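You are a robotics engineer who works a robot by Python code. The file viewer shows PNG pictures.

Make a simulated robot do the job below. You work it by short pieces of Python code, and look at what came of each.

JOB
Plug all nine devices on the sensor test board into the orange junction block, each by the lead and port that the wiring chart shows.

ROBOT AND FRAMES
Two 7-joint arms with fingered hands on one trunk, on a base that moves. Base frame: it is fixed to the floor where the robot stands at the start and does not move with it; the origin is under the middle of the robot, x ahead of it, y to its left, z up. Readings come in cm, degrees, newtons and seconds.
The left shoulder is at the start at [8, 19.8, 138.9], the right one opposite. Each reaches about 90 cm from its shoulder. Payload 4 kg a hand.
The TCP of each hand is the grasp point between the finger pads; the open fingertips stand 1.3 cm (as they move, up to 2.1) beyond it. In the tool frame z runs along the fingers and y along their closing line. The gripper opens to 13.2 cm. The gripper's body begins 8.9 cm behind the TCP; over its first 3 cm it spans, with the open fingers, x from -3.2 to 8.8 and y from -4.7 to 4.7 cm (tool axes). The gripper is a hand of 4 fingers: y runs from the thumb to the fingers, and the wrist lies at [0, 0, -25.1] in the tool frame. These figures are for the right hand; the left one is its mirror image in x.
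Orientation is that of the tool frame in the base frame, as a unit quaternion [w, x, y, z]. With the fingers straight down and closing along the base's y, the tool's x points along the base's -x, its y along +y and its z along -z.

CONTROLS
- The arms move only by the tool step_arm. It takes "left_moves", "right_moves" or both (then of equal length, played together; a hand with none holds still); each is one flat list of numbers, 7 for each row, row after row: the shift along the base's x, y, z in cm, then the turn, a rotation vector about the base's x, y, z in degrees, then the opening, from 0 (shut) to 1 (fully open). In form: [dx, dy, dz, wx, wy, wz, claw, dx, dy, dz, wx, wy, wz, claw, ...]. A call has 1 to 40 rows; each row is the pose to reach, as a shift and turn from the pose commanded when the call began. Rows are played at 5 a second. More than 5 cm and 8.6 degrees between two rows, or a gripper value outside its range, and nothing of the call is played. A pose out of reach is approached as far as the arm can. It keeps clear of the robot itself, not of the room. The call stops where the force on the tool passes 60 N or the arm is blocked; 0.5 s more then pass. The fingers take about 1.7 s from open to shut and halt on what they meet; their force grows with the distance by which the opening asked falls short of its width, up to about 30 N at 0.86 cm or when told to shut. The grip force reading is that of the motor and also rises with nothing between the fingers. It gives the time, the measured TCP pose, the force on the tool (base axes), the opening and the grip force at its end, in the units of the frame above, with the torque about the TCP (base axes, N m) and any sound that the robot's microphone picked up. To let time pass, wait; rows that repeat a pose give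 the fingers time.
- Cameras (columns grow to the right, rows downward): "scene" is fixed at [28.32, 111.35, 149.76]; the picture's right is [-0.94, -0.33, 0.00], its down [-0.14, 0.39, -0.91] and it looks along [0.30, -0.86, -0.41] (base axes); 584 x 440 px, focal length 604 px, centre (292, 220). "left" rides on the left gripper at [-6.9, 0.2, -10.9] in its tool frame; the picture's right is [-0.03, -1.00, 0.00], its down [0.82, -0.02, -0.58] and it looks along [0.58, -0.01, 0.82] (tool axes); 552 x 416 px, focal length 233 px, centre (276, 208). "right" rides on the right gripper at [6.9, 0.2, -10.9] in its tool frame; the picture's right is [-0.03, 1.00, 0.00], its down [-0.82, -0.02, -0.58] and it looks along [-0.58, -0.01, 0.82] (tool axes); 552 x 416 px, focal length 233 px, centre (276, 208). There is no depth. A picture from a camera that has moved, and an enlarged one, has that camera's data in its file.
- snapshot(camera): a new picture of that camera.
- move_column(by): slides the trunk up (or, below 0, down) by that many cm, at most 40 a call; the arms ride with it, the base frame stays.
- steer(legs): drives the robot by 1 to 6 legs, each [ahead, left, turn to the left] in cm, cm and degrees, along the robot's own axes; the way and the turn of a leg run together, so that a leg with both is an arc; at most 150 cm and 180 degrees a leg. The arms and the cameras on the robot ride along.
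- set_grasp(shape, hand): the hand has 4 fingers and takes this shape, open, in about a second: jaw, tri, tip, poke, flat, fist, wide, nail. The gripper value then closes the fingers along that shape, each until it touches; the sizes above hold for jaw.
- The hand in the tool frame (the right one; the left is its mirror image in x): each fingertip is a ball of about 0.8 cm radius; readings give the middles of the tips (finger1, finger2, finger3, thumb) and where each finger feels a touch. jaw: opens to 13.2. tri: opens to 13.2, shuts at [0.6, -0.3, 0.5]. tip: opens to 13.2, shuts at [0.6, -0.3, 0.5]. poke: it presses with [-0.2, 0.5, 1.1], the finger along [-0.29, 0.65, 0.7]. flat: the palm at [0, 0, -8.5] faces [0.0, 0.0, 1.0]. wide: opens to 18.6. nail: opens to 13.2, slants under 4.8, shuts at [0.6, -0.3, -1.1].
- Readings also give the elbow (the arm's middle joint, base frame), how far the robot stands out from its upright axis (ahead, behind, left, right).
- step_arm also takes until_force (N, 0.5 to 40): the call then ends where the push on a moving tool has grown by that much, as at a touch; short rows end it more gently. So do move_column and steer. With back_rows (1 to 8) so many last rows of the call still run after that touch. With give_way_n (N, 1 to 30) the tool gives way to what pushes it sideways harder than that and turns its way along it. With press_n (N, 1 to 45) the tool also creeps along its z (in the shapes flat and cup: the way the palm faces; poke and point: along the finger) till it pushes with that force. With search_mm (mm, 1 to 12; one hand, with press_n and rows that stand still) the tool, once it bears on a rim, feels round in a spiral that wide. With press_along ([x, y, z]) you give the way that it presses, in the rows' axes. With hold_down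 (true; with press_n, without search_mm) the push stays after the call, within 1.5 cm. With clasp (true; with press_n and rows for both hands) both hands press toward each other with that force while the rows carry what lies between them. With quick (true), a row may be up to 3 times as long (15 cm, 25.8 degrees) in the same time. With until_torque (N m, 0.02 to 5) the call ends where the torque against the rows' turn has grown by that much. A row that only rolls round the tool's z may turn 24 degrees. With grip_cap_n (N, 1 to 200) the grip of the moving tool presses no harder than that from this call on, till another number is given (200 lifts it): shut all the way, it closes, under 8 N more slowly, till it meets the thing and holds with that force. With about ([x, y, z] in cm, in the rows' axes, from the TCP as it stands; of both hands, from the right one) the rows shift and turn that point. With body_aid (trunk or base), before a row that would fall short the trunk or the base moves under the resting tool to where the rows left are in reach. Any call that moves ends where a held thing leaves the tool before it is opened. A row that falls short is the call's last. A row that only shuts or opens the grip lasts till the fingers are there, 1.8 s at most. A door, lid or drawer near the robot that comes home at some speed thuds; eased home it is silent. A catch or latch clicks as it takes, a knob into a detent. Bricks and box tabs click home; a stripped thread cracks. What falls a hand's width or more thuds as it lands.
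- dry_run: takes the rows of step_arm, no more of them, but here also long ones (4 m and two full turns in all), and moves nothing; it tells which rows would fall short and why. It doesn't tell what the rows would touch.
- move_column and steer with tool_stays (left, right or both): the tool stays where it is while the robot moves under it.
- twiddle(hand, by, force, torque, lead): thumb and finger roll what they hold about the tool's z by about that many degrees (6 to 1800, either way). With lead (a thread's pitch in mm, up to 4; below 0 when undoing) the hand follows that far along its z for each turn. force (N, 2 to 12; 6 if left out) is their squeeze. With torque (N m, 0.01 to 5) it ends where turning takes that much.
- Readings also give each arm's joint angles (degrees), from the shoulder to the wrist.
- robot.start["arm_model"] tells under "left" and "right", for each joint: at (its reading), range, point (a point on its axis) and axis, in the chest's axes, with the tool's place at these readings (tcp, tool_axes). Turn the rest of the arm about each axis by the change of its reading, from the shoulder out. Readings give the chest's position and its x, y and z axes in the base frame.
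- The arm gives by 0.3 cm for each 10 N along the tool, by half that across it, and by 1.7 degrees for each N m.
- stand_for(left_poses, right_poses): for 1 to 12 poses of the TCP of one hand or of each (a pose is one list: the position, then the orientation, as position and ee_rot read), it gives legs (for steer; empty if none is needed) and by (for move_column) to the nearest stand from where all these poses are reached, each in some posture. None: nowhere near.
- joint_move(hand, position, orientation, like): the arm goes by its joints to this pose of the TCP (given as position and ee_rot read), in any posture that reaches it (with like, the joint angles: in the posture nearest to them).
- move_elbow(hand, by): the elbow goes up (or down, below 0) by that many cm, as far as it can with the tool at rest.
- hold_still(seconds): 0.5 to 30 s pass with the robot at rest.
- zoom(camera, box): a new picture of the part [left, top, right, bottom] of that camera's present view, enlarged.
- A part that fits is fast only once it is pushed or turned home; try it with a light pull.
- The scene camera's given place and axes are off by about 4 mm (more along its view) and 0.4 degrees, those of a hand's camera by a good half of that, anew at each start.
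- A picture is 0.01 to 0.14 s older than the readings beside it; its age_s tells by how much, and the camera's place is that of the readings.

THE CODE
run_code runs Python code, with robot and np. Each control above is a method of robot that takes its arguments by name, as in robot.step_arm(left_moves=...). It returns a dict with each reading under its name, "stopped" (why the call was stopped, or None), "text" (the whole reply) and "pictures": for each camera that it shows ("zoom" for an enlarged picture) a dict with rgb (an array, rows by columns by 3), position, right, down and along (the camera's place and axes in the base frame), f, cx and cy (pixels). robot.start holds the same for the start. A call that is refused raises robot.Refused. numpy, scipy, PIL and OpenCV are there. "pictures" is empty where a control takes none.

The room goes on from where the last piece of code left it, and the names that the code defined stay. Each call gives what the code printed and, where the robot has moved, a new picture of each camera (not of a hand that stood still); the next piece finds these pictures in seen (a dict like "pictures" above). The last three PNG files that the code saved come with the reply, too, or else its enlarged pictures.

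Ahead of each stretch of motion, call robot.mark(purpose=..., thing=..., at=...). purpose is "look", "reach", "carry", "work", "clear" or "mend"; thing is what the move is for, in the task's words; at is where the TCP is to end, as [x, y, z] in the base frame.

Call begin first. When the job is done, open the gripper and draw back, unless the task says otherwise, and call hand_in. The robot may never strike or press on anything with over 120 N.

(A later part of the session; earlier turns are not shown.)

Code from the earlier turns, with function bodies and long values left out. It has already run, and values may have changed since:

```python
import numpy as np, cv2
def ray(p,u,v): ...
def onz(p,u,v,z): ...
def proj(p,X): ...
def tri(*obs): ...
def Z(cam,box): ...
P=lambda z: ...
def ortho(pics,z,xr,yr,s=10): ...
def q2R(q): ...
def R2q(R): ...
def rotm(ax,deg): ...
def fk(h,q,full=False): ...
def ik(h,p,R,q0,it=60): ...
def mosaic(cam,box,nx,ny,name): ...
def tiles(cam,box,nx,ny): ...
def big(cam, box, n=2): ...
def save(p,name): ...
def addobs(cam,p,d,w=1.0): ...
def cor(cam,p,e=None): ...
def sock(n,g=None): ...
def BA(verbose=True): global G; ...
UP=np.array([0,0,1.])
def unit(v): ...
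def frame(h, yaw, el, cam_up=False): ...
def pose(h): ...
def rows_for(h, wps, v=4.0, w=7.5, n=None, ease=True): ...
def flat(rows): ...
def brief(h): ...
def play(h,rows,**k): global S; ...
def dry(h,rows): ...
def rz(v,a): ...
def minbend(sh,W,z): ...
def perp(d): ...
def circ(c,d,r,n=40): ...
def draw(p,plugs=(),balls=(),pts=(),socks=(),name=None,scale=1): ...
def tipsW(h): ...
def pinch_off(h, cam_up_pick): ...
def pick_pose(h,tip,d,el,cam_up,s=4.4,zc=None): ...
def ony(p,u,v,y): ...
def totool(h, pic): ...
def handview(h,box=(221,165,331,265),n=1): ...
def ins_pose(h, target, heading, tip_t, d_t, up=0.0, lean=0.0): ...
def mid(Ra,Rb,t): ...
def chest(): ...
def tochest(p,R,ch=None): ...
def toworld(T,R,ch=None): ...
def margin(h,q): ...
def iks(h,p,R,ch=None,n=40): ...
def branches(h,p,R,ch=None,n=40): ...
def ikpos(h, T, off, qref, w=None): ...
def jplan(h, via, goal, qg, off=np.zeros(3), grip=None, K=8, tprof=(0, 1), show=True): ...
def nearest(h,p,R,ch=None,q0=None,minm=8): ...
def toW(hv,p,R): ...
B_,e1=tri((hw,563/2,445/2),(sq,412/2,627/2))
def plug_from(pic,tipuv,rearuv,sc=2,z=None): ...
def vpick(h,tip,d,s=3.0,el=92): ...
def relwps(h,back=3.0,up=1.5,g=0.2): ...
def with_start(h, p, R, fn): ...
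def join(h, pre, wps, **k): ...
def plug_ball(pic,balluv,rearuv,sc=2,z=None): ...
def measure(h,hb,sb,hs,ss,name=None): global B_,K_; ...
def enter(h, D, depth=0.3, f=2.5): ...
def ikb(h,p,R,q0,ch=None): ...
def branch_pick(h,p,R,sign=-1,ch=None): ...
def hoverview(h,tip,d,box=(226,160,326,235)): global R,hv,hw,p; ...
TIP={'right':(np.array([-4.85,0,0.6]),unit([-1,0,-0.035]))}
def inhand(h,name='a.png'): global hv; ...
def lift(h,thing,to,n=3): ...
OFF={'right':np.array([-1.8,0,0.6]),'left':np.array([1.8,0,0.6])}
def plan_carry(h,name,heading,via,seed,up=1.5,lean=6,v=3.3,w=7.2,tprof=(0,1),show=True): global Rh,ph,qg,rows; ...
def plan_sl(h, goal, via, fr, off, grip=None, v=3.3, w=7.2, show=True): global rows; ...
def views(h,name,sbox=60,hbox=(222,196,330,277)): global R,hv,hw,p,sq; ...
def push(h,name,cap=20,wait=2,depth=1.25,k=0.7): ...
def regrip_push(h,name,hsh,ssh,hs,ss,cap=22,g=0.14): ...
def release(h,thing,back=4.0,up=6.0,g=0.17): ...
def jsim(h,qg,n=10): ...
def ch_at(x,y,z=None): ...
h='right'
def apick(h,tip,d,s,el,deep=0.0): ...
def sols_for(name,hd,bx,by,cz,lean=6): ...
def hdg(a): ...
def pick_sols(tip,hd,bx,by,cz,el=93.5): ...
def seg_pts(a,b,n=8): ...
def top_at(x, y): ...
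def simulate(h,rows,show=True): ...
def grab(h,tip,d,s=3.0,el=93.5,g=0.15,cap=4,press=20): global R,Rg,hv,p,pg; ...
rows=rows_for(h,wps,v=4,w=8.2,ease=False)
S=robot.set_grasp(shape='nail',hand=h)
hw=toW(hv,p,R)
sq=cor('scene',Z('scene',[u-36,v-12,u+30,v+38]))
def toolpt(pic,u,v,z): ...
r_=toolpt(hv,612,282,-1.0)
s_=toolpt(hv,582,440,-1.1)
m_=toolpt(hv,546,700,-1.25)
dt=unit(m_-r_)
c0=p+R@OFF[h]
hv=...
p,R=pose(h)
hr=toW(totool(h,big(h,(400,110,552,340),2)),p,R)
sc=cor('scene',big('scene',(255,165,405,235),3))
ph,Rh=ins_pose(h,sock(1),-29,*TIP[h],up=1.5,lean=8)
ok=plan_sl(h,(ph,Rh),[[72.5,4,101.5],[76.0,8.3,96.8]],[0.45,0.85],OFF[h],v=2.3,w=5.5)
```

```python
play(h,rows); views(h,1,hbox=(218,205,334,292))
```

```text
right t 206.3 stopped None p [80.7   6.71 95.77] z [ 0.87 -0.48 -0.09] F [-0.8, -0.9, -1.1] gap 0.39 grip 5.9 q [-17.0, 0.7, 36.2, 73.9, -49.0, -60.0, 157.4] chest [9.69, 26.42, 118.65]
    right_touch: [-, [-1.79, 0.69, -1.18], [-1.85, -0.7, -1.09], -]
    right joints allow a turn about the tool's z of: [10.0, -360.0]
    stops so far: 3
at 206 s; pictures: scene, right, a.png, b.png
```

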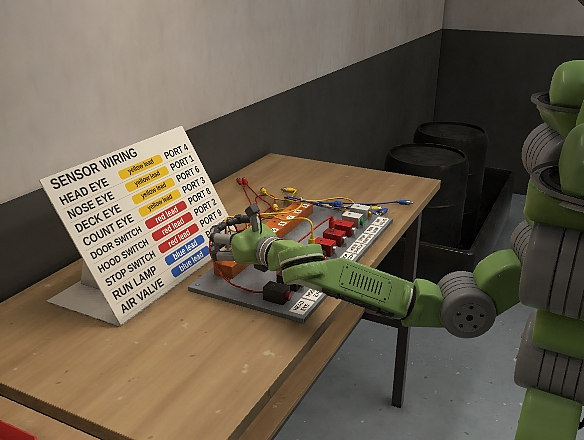

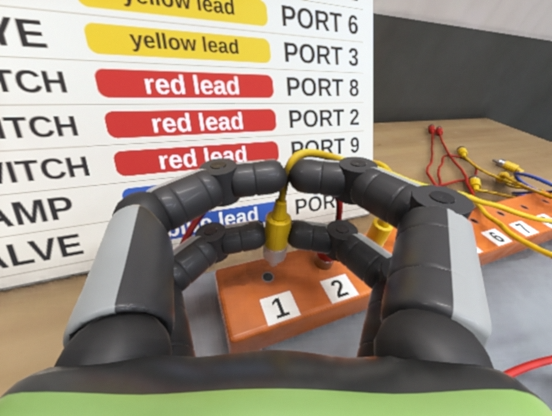

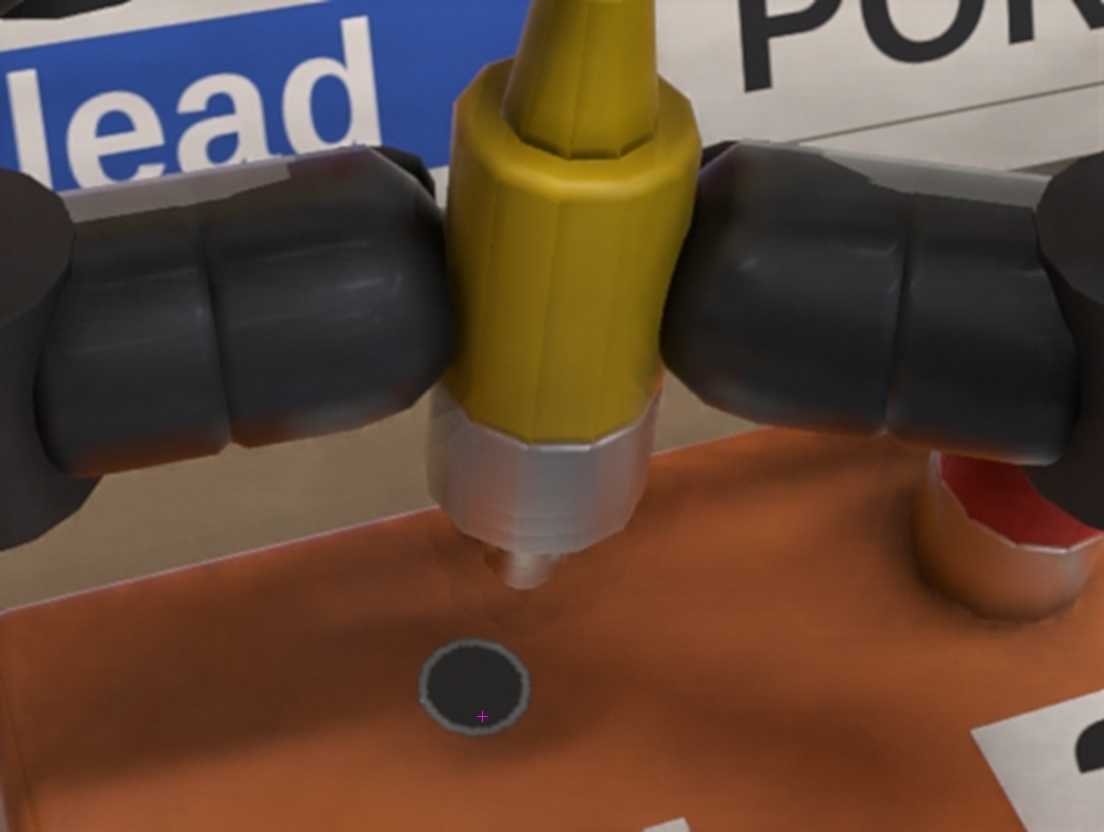

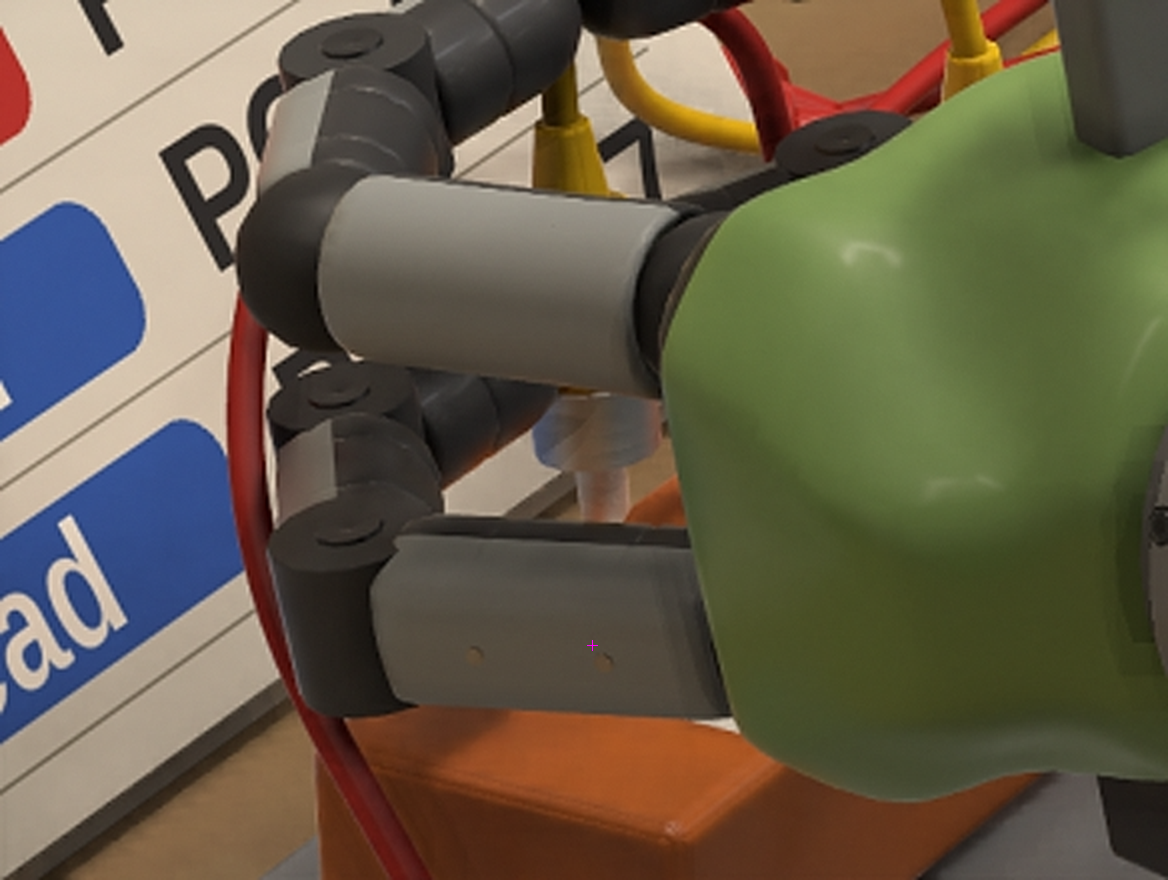

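```python
D=measure(h,(525,546),(603,513),(474,687),(592,645))
rr,e=tri((hw,578/2,128/2),(sq,578/2,215/2)); print('axis',unit(rr-B_),e)
robot.mark(purpose='work',thing='plug the yellow lead into port 1',at=list(map(float,p+D+[0,0,-0.7])))
enter(h,D); views(h,1,hbox=(218,205,334,292))
```

```text
ball [79.19  7.13 91.78] [0.12, 0.12] tool [-4.12 -0.15 -1.17] socket [79.28  7.32 90.22] [0.09, 0.09] diff [ 0.09  0.19 -1.56]
axis [0.02 0.02 1.  ] [0.11, 0.11]
right t 208.1 stopped None p [80.7   6.91 94.22] z [ 0.87 -0.48 -0.09] F [-0.6, -0.7, 2.1] gap 0.41 grip 5.6 q [-17.2, 1.4, 34.2, 72.7, -51.3, -58.9, 160.2] chest [9.67, 26.42, 118.66]
    right_touch: [-, [-1.86, 0.75, -1.22], [-1.94, -0.52, -1.12], -]
    right joints allow a turn about the tool's z of: [10.0, -360.0]
    stops so far: 3
at 209 s; pictures: scene, right, a.png, b.png
```

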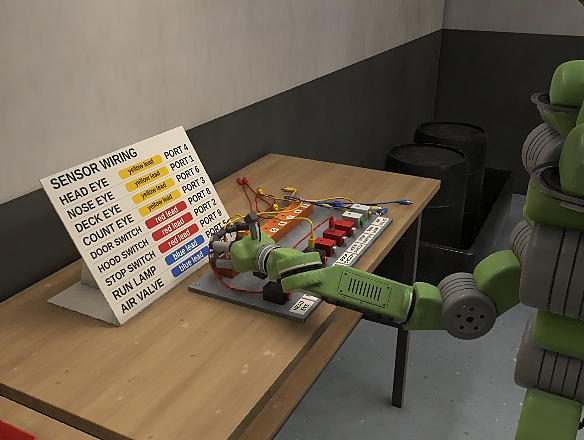

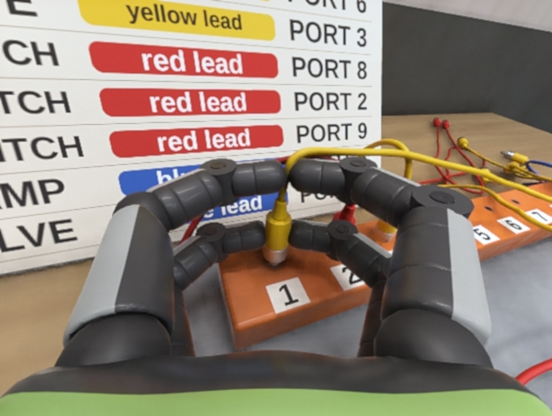

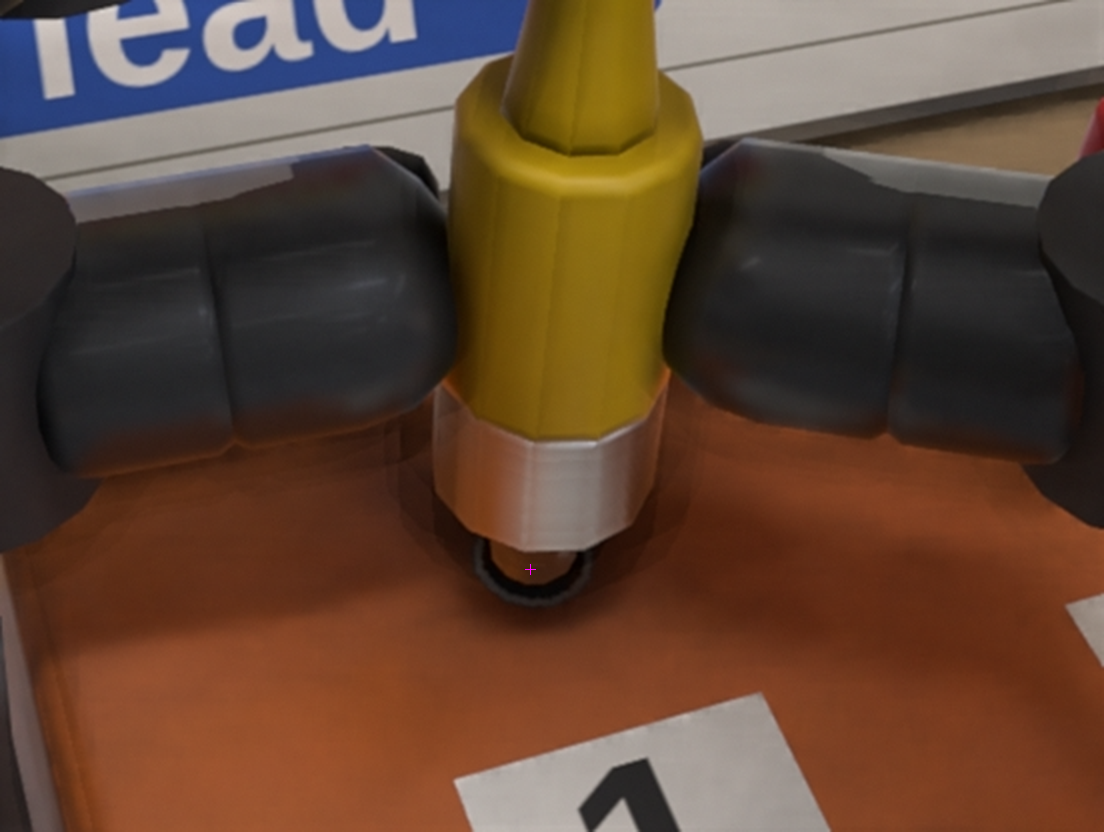

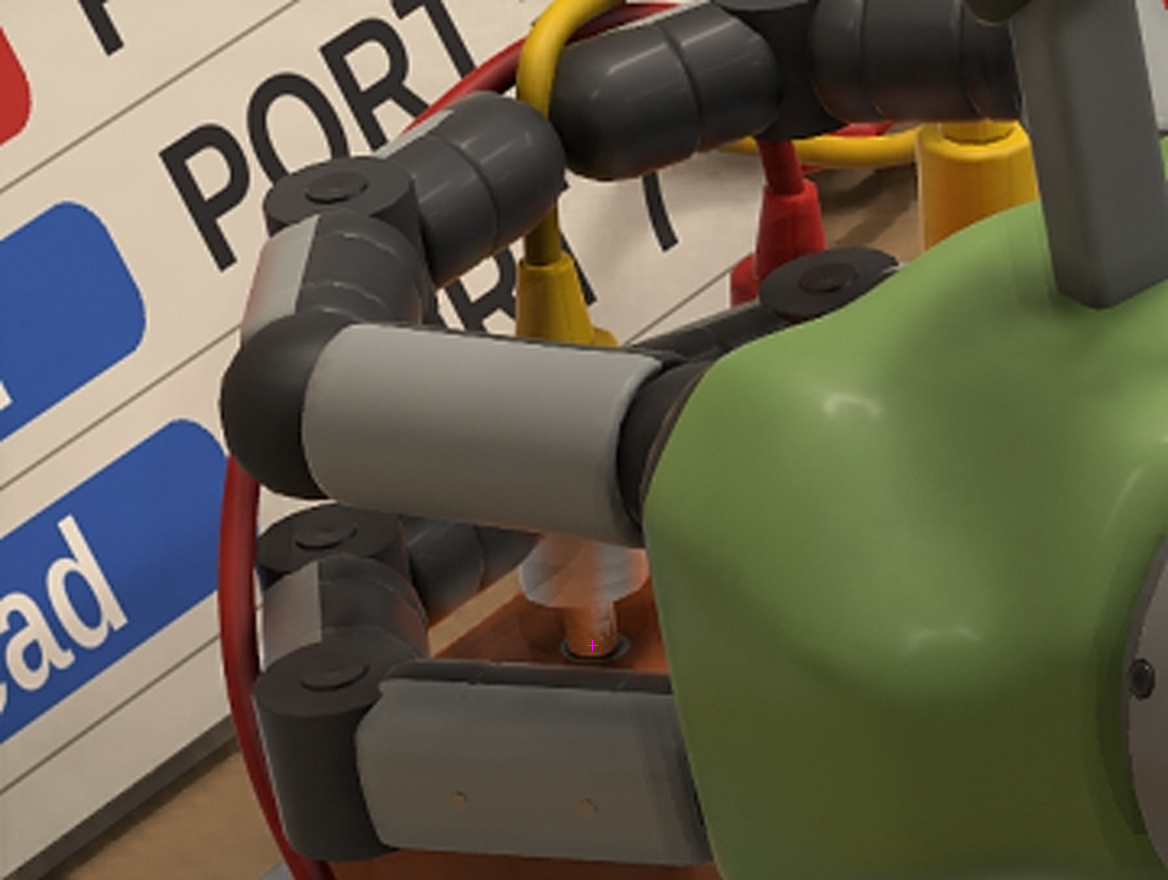

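```python
ok=push(h,1); print(ok); views(h,1,hbox=(218,205,334,292))
```

```text
centre by [-0.3   0.08  0.  ]
right t 210.9 stopped None p [80.54  6.94 93.53] z [ 0.87 -0.48 -0.08] F [2.5, -0.6, 8.9] gap 0.14 grip 20.0 q [-17.3, 1.2, 33.2, 72.6, -52.7, -58.5, 161.9] chest [9.38, 26.39, 118.68]
    right_touch: [-, [-1.79, 0.65, -1.23], [-1.89, -0.74, -1.24], -]
    right joints allow a turn about the tool's z of: [10.0, -360.0]
    stops so far: 3
moved [-0.16  0.03 -0.69] [[1.82, 1.24, -1.27], [-1.76, 1.31, -1.17], [-1.83, -1.11, -1.17], [1.84, -0.11, -1.31]]
False
at 212 s; pictures: scene, right, a.png, b.png
```

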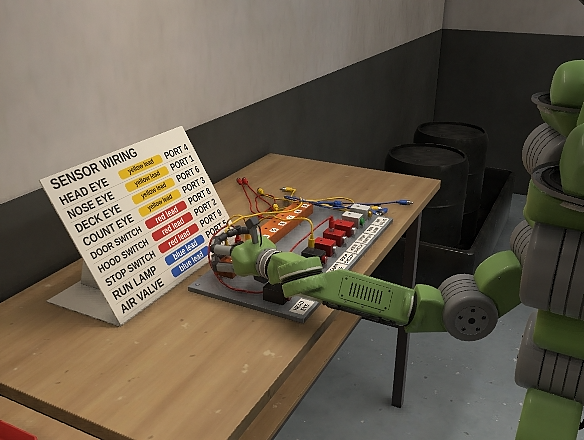

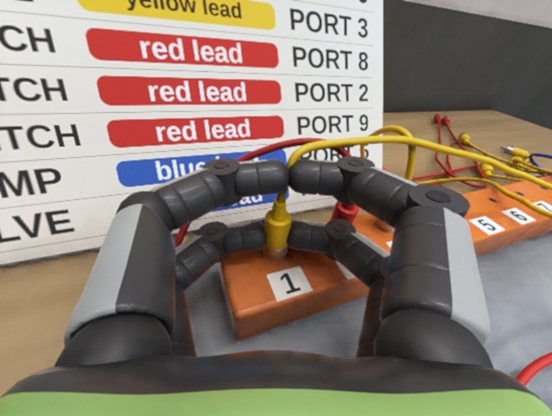

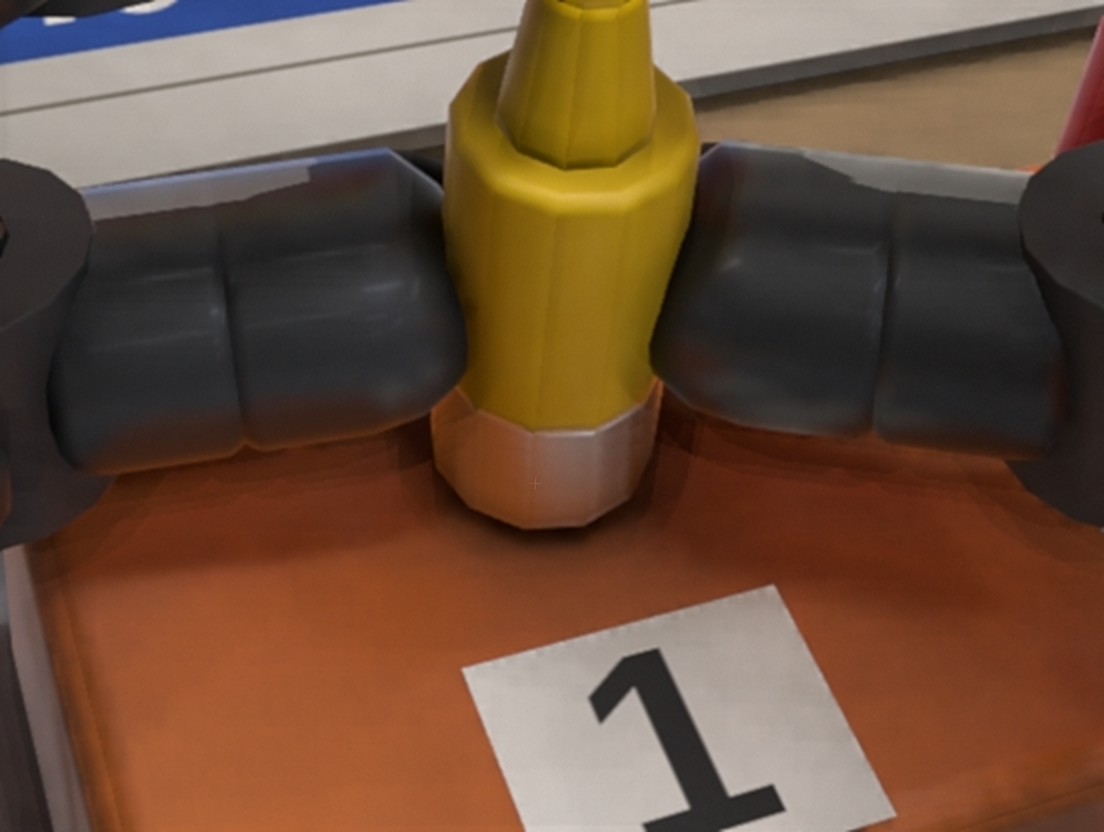

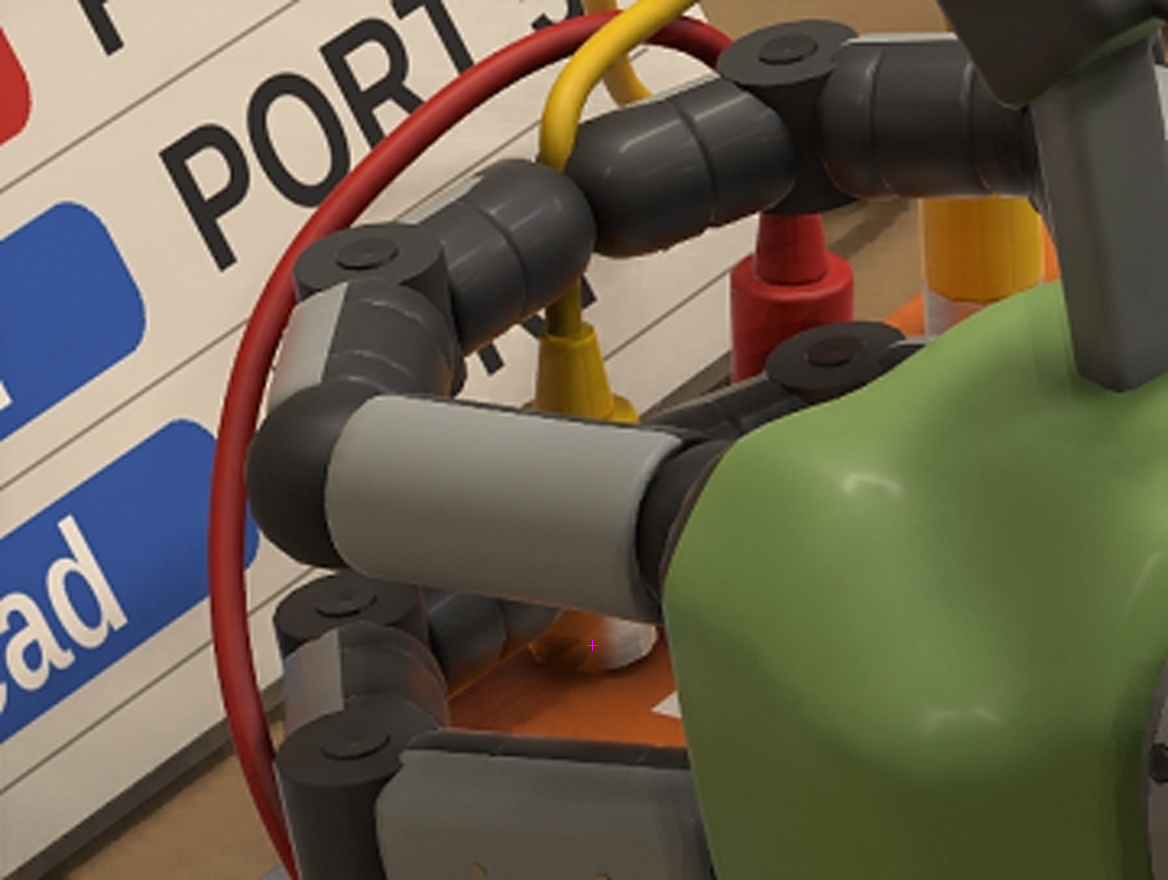

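```python
print(S[h+'_wrist_torque'], np.cross(R@OFF[h]/100,S[h+'_ft_force']))
play(h,[[-0.04,0,-0.1,0,0,0,0],[-0.07,0,-0.2,0,0,0,0],[-0.1,0,-0.3,0,0,0,0]],until_force=8); print(S[h+'_wrist_torque']); views(h,1,hbox=(218,205,334,292))
```

```text
[0.02, 0.0, 0.02] [ 0.03  0.06 -0.  ]
right t 213.3 stopped None p [80.5   7.04 93.37] z [ 0.88 -0.48 -0.08] F [2.3, -1.1, 11.5] gap 0.14 grip 19.7 q [-17.4, 1.3, 32.9, 72.5, -53.1, -58.3, 162.4] chest [9.4, 26.38, 118.68]
    right_touch: [-, [-1.75, 0.68, -1.16], [-1.85, -0.71, -1.21], -]
    right joints allow a turn about the tool's z of: [10.0, -360.0]
    stops so far: 3
[0.02, 0.01, 0.01]
at 213 s; pictures: scene, a.png, b.png
```

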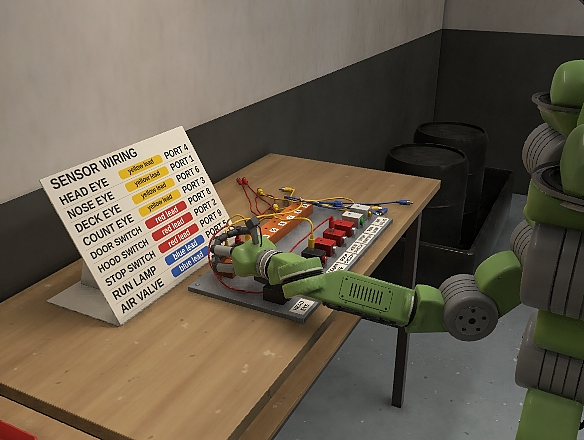

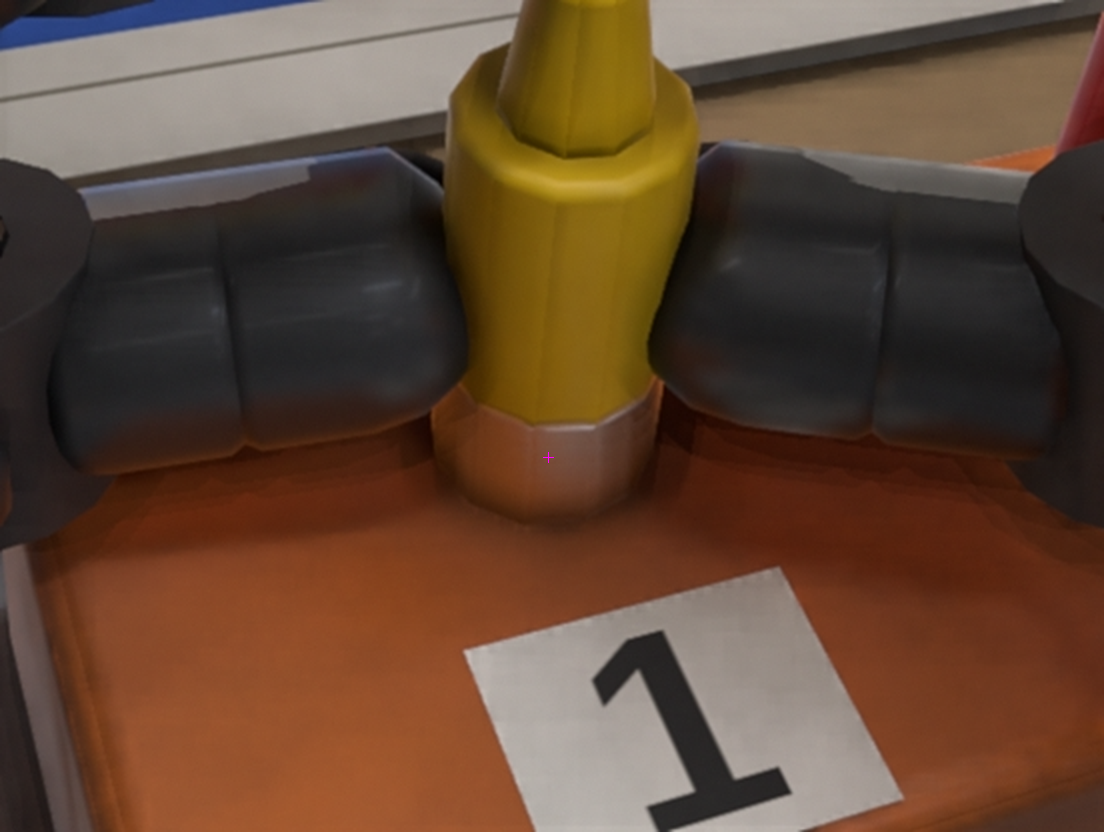

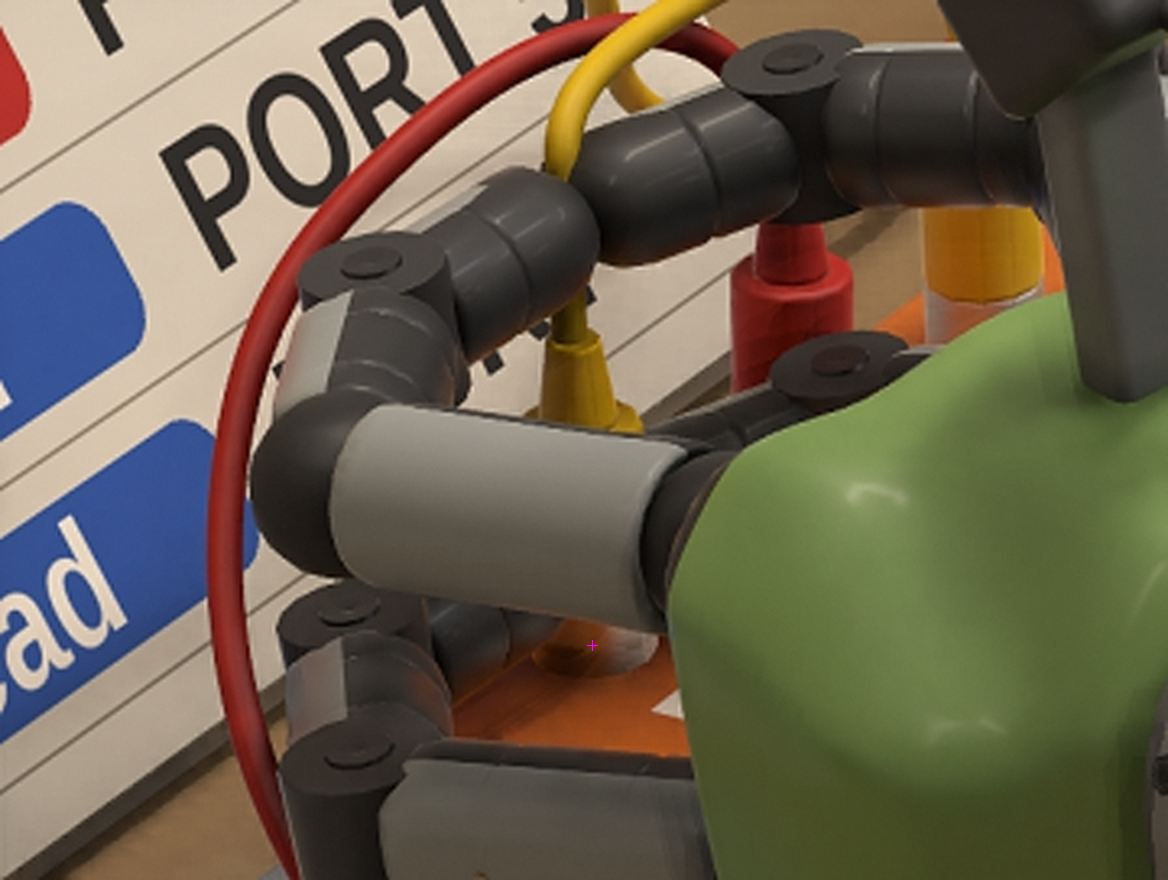

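```python
r=robot.zoom(camera='scene',box=[200,215,260,260]); print(r['text'])
s3=cor('scene',r['pictures']['zoom'])
draw(s3,plugs=[(sock(n)-[0,0,1.0],-UP) for n in (1,2,3)],name='a.png',scale=2)
```

```text
9.73 times; it has an f, cx and cy of its own
at 213 s; pictures: a.png
```

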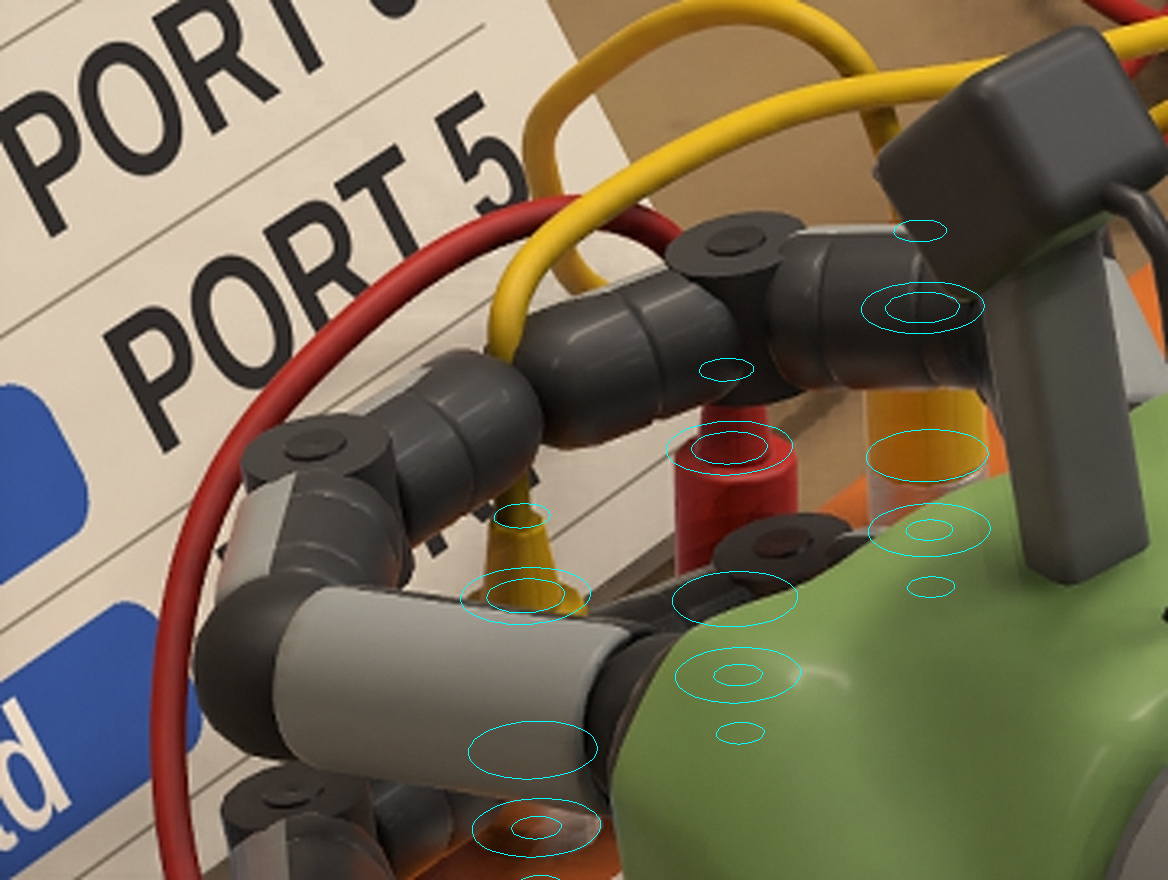

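```python
p0=pose(h)[0]
play(h,[[0.08,0,0.4,0,0,0,0],[0.12,0,0.7,0,0,0,0],[0.14,0,0.92,0,0,0,0],[0.14,0,0.92,0,0,0,0],[0.14,0,0.92,0,0,0,0]]); print(pose(h)[0]-p0)
s3=cor('scene',Z('scene',[200,215,260,260])); draw(s3,plugs=[(sock(n)-[0,0,1.0],-UP) for n in (1,2,3)],name='a.png',scale=2)
```

```text
right t 214.4 stopped None p [80.54  7.03 93.47] z [ 0.87 -0.48 -0.09] F [1.7, -1.5, -2.1] gap 0.14 grip 20.4 q [-17.4, 1.1, 33.3, 72.8, -52.4, -58.7, 161.4] chest [9.64, 26.26, 118.67]
    right_touch: [-, [-1.86, 0.79, -1.21], [-1.91, -0.58, -1.18], -]
    right joints allow a turn about the tool's z of: [10.0, -360.0]
    stops so far: 3
[ 0.04 -0.01  0.1 ]
at 214 s; pictures: scene, a.png
```

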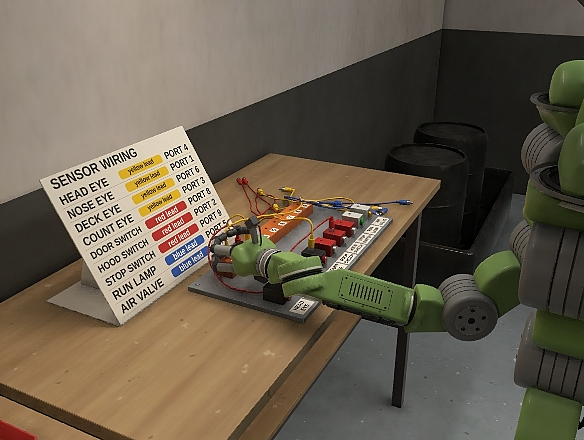

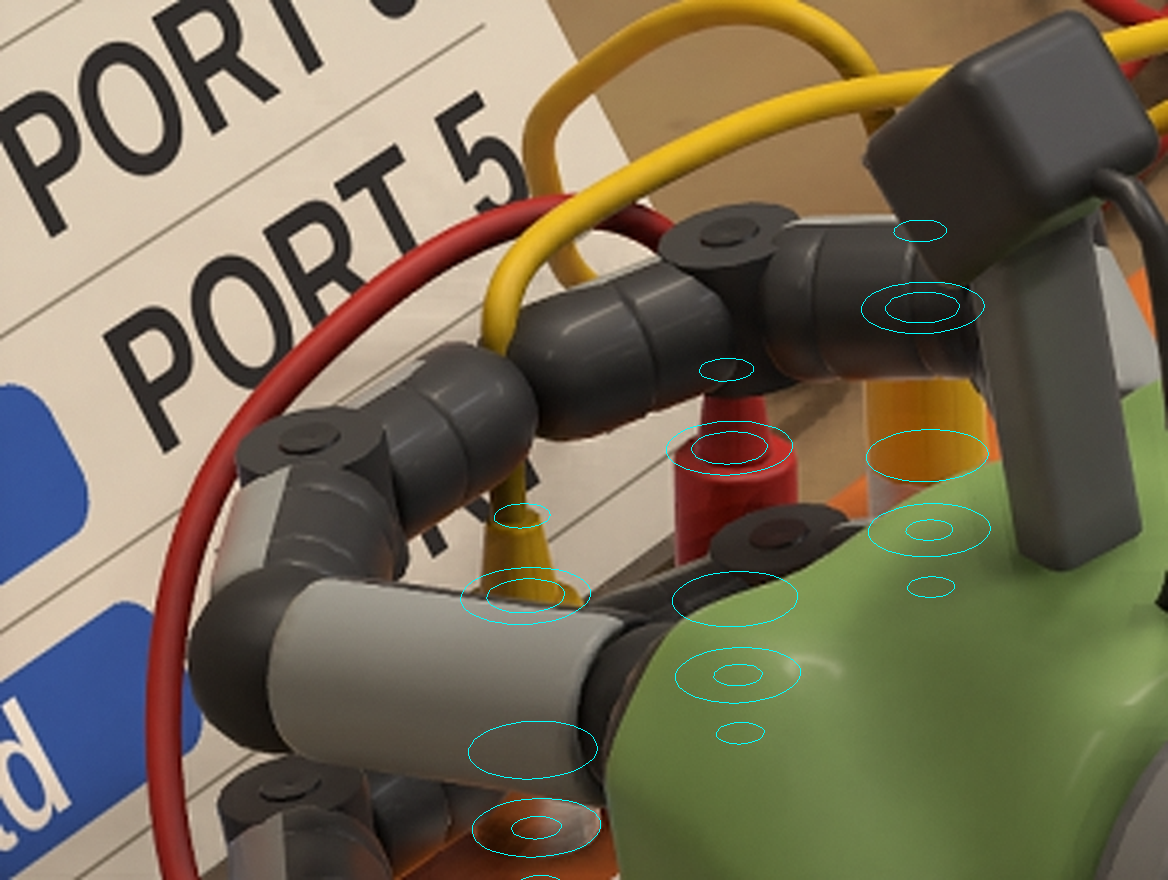

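```python
p0=pose(h)[0]
play(h,[[-0.08,0,-0.45,0,0,0,0],[-0.14,0,-0.85,0,0,0,0],[-0.16,0,-1.15,0,0,0,0],[-0.18,0,-1.35,0,0,0,0],[-0.18,0,-1.35,0,0,0,0]],grip_cap_n=26); print(pose(h)[0]-p0)
s3=cor('scene',Z('scene',[200,215,260,260])); draw(s3,plugs=[(sock(n)-[0,0,1.0],-UP) for n in (1,2,3)],name='a.png',scale=2)
```

```text
right t 215.5 stopped None p [80.51  6.97 93.23] z [ 0.87 -0.49 -0.07] F [2.7, -2.1, 15.4] gap 0.1 grip 26.2 q [-17.5, 1.8, 32.1, 72.3, -54.4, -58.4, 164.0] chest [9.44, 26.42, 118.6]
    right_touch: [-, [-1.79, 0.79, -1.21], [-1.89, -0.63, -1.26], -]
    right joints allow a turn about the tool's z of: [10.0, -360.0]
    stops so far: 3
[-0.03 -0.06 -0.24]
at 216 s; pictures: scene, left, a.png
```

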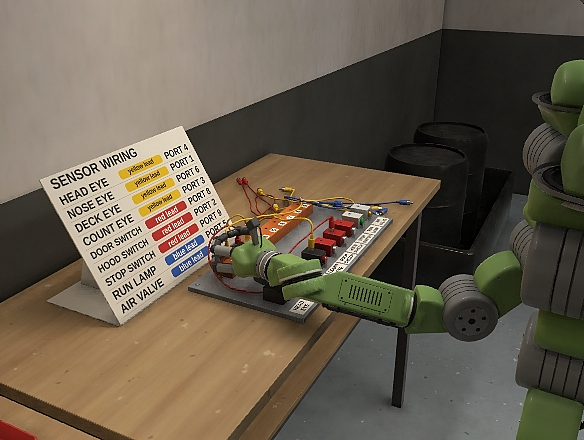

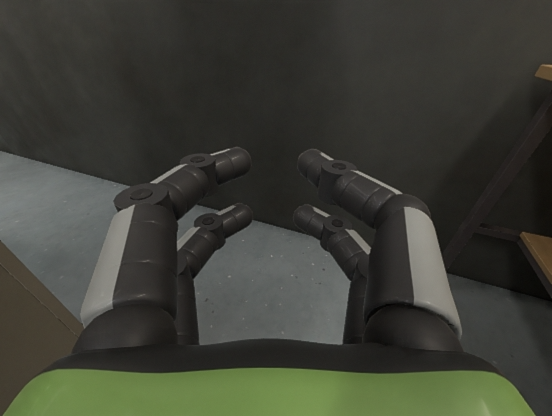

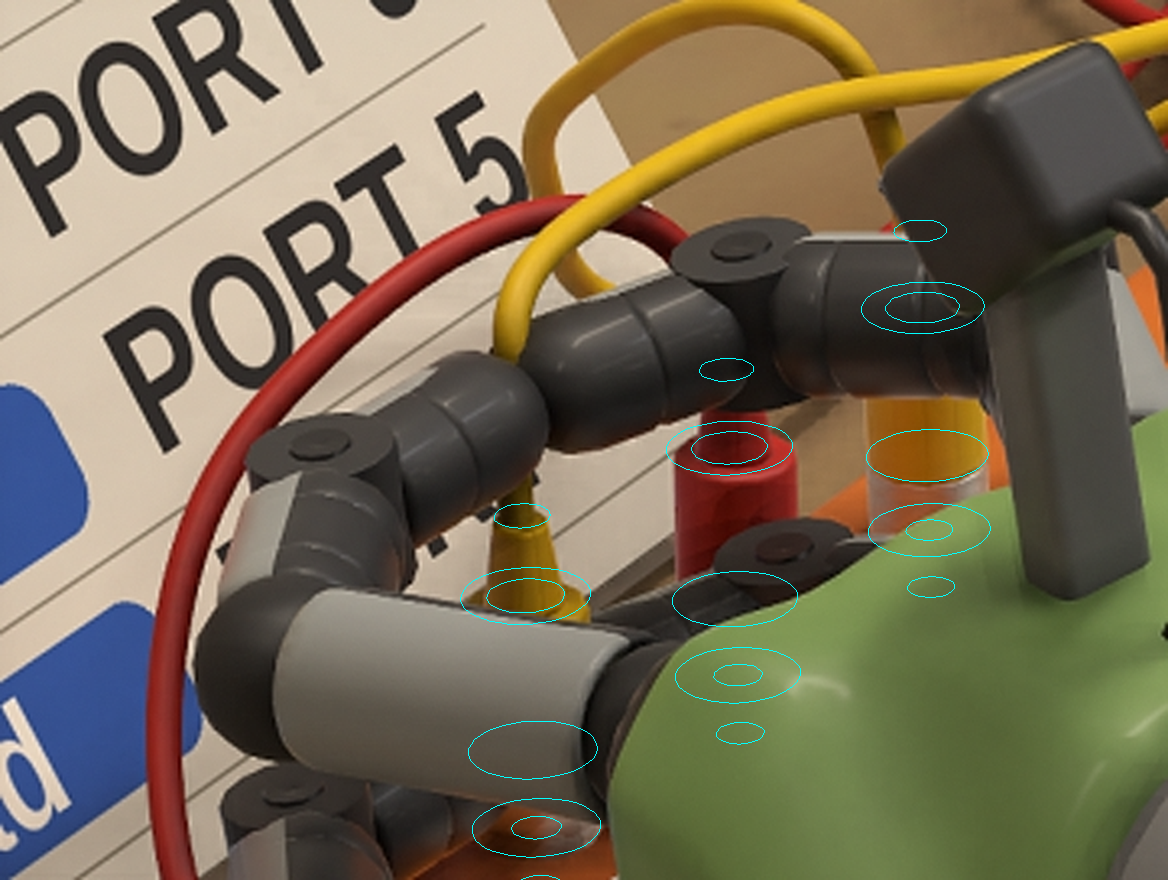

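```python
def release(h,thing,back=5.0,up=7.0,g=0.17,unload=0.6):
    p,R=pose(h); f=unit([R[0,2],R[1,2],0])
    robot.mark(purpose='clear',thing=thing,at=list(map(float,p-f*back+[0,0,up])))
    play(h,[[0,0,unload,0,0,0,g]]*2+[[*(-f*back*a_+[0,0,unload+z_]),0,0,0,g] for a_,z_ in((.06,1.0),(.35,2.2),(.7,up*.5),(.95,up*.85),(1,up))])
release(h,'plug in port 1',back=6,up=9,unload=0.9)
sc=cor('scene',big('scene',(190,160,420,300),3)); save(sc,'b.png'); ortho([sc],86.6,(45,98),(-68,-18),s=20).save('a.png')
```

```text
right t 217.5 stopped None p [ 75.16  10.16 102.09] z [ 0.87 -0.48 -0.08] F [0.3, 0.5, 0.2] gap 2.33 grip 0.1 q [-24.2, -5.7, 43.3, 85.0, -43.1, -73.6, 152.8] chest [9.62, 26.39, 118.67]
    right joints allow a turn about the tool's z of: [20.0, -340.0]
    stops so far: 3
at 217 s; pictures: scene, right, b.png, a.png
```

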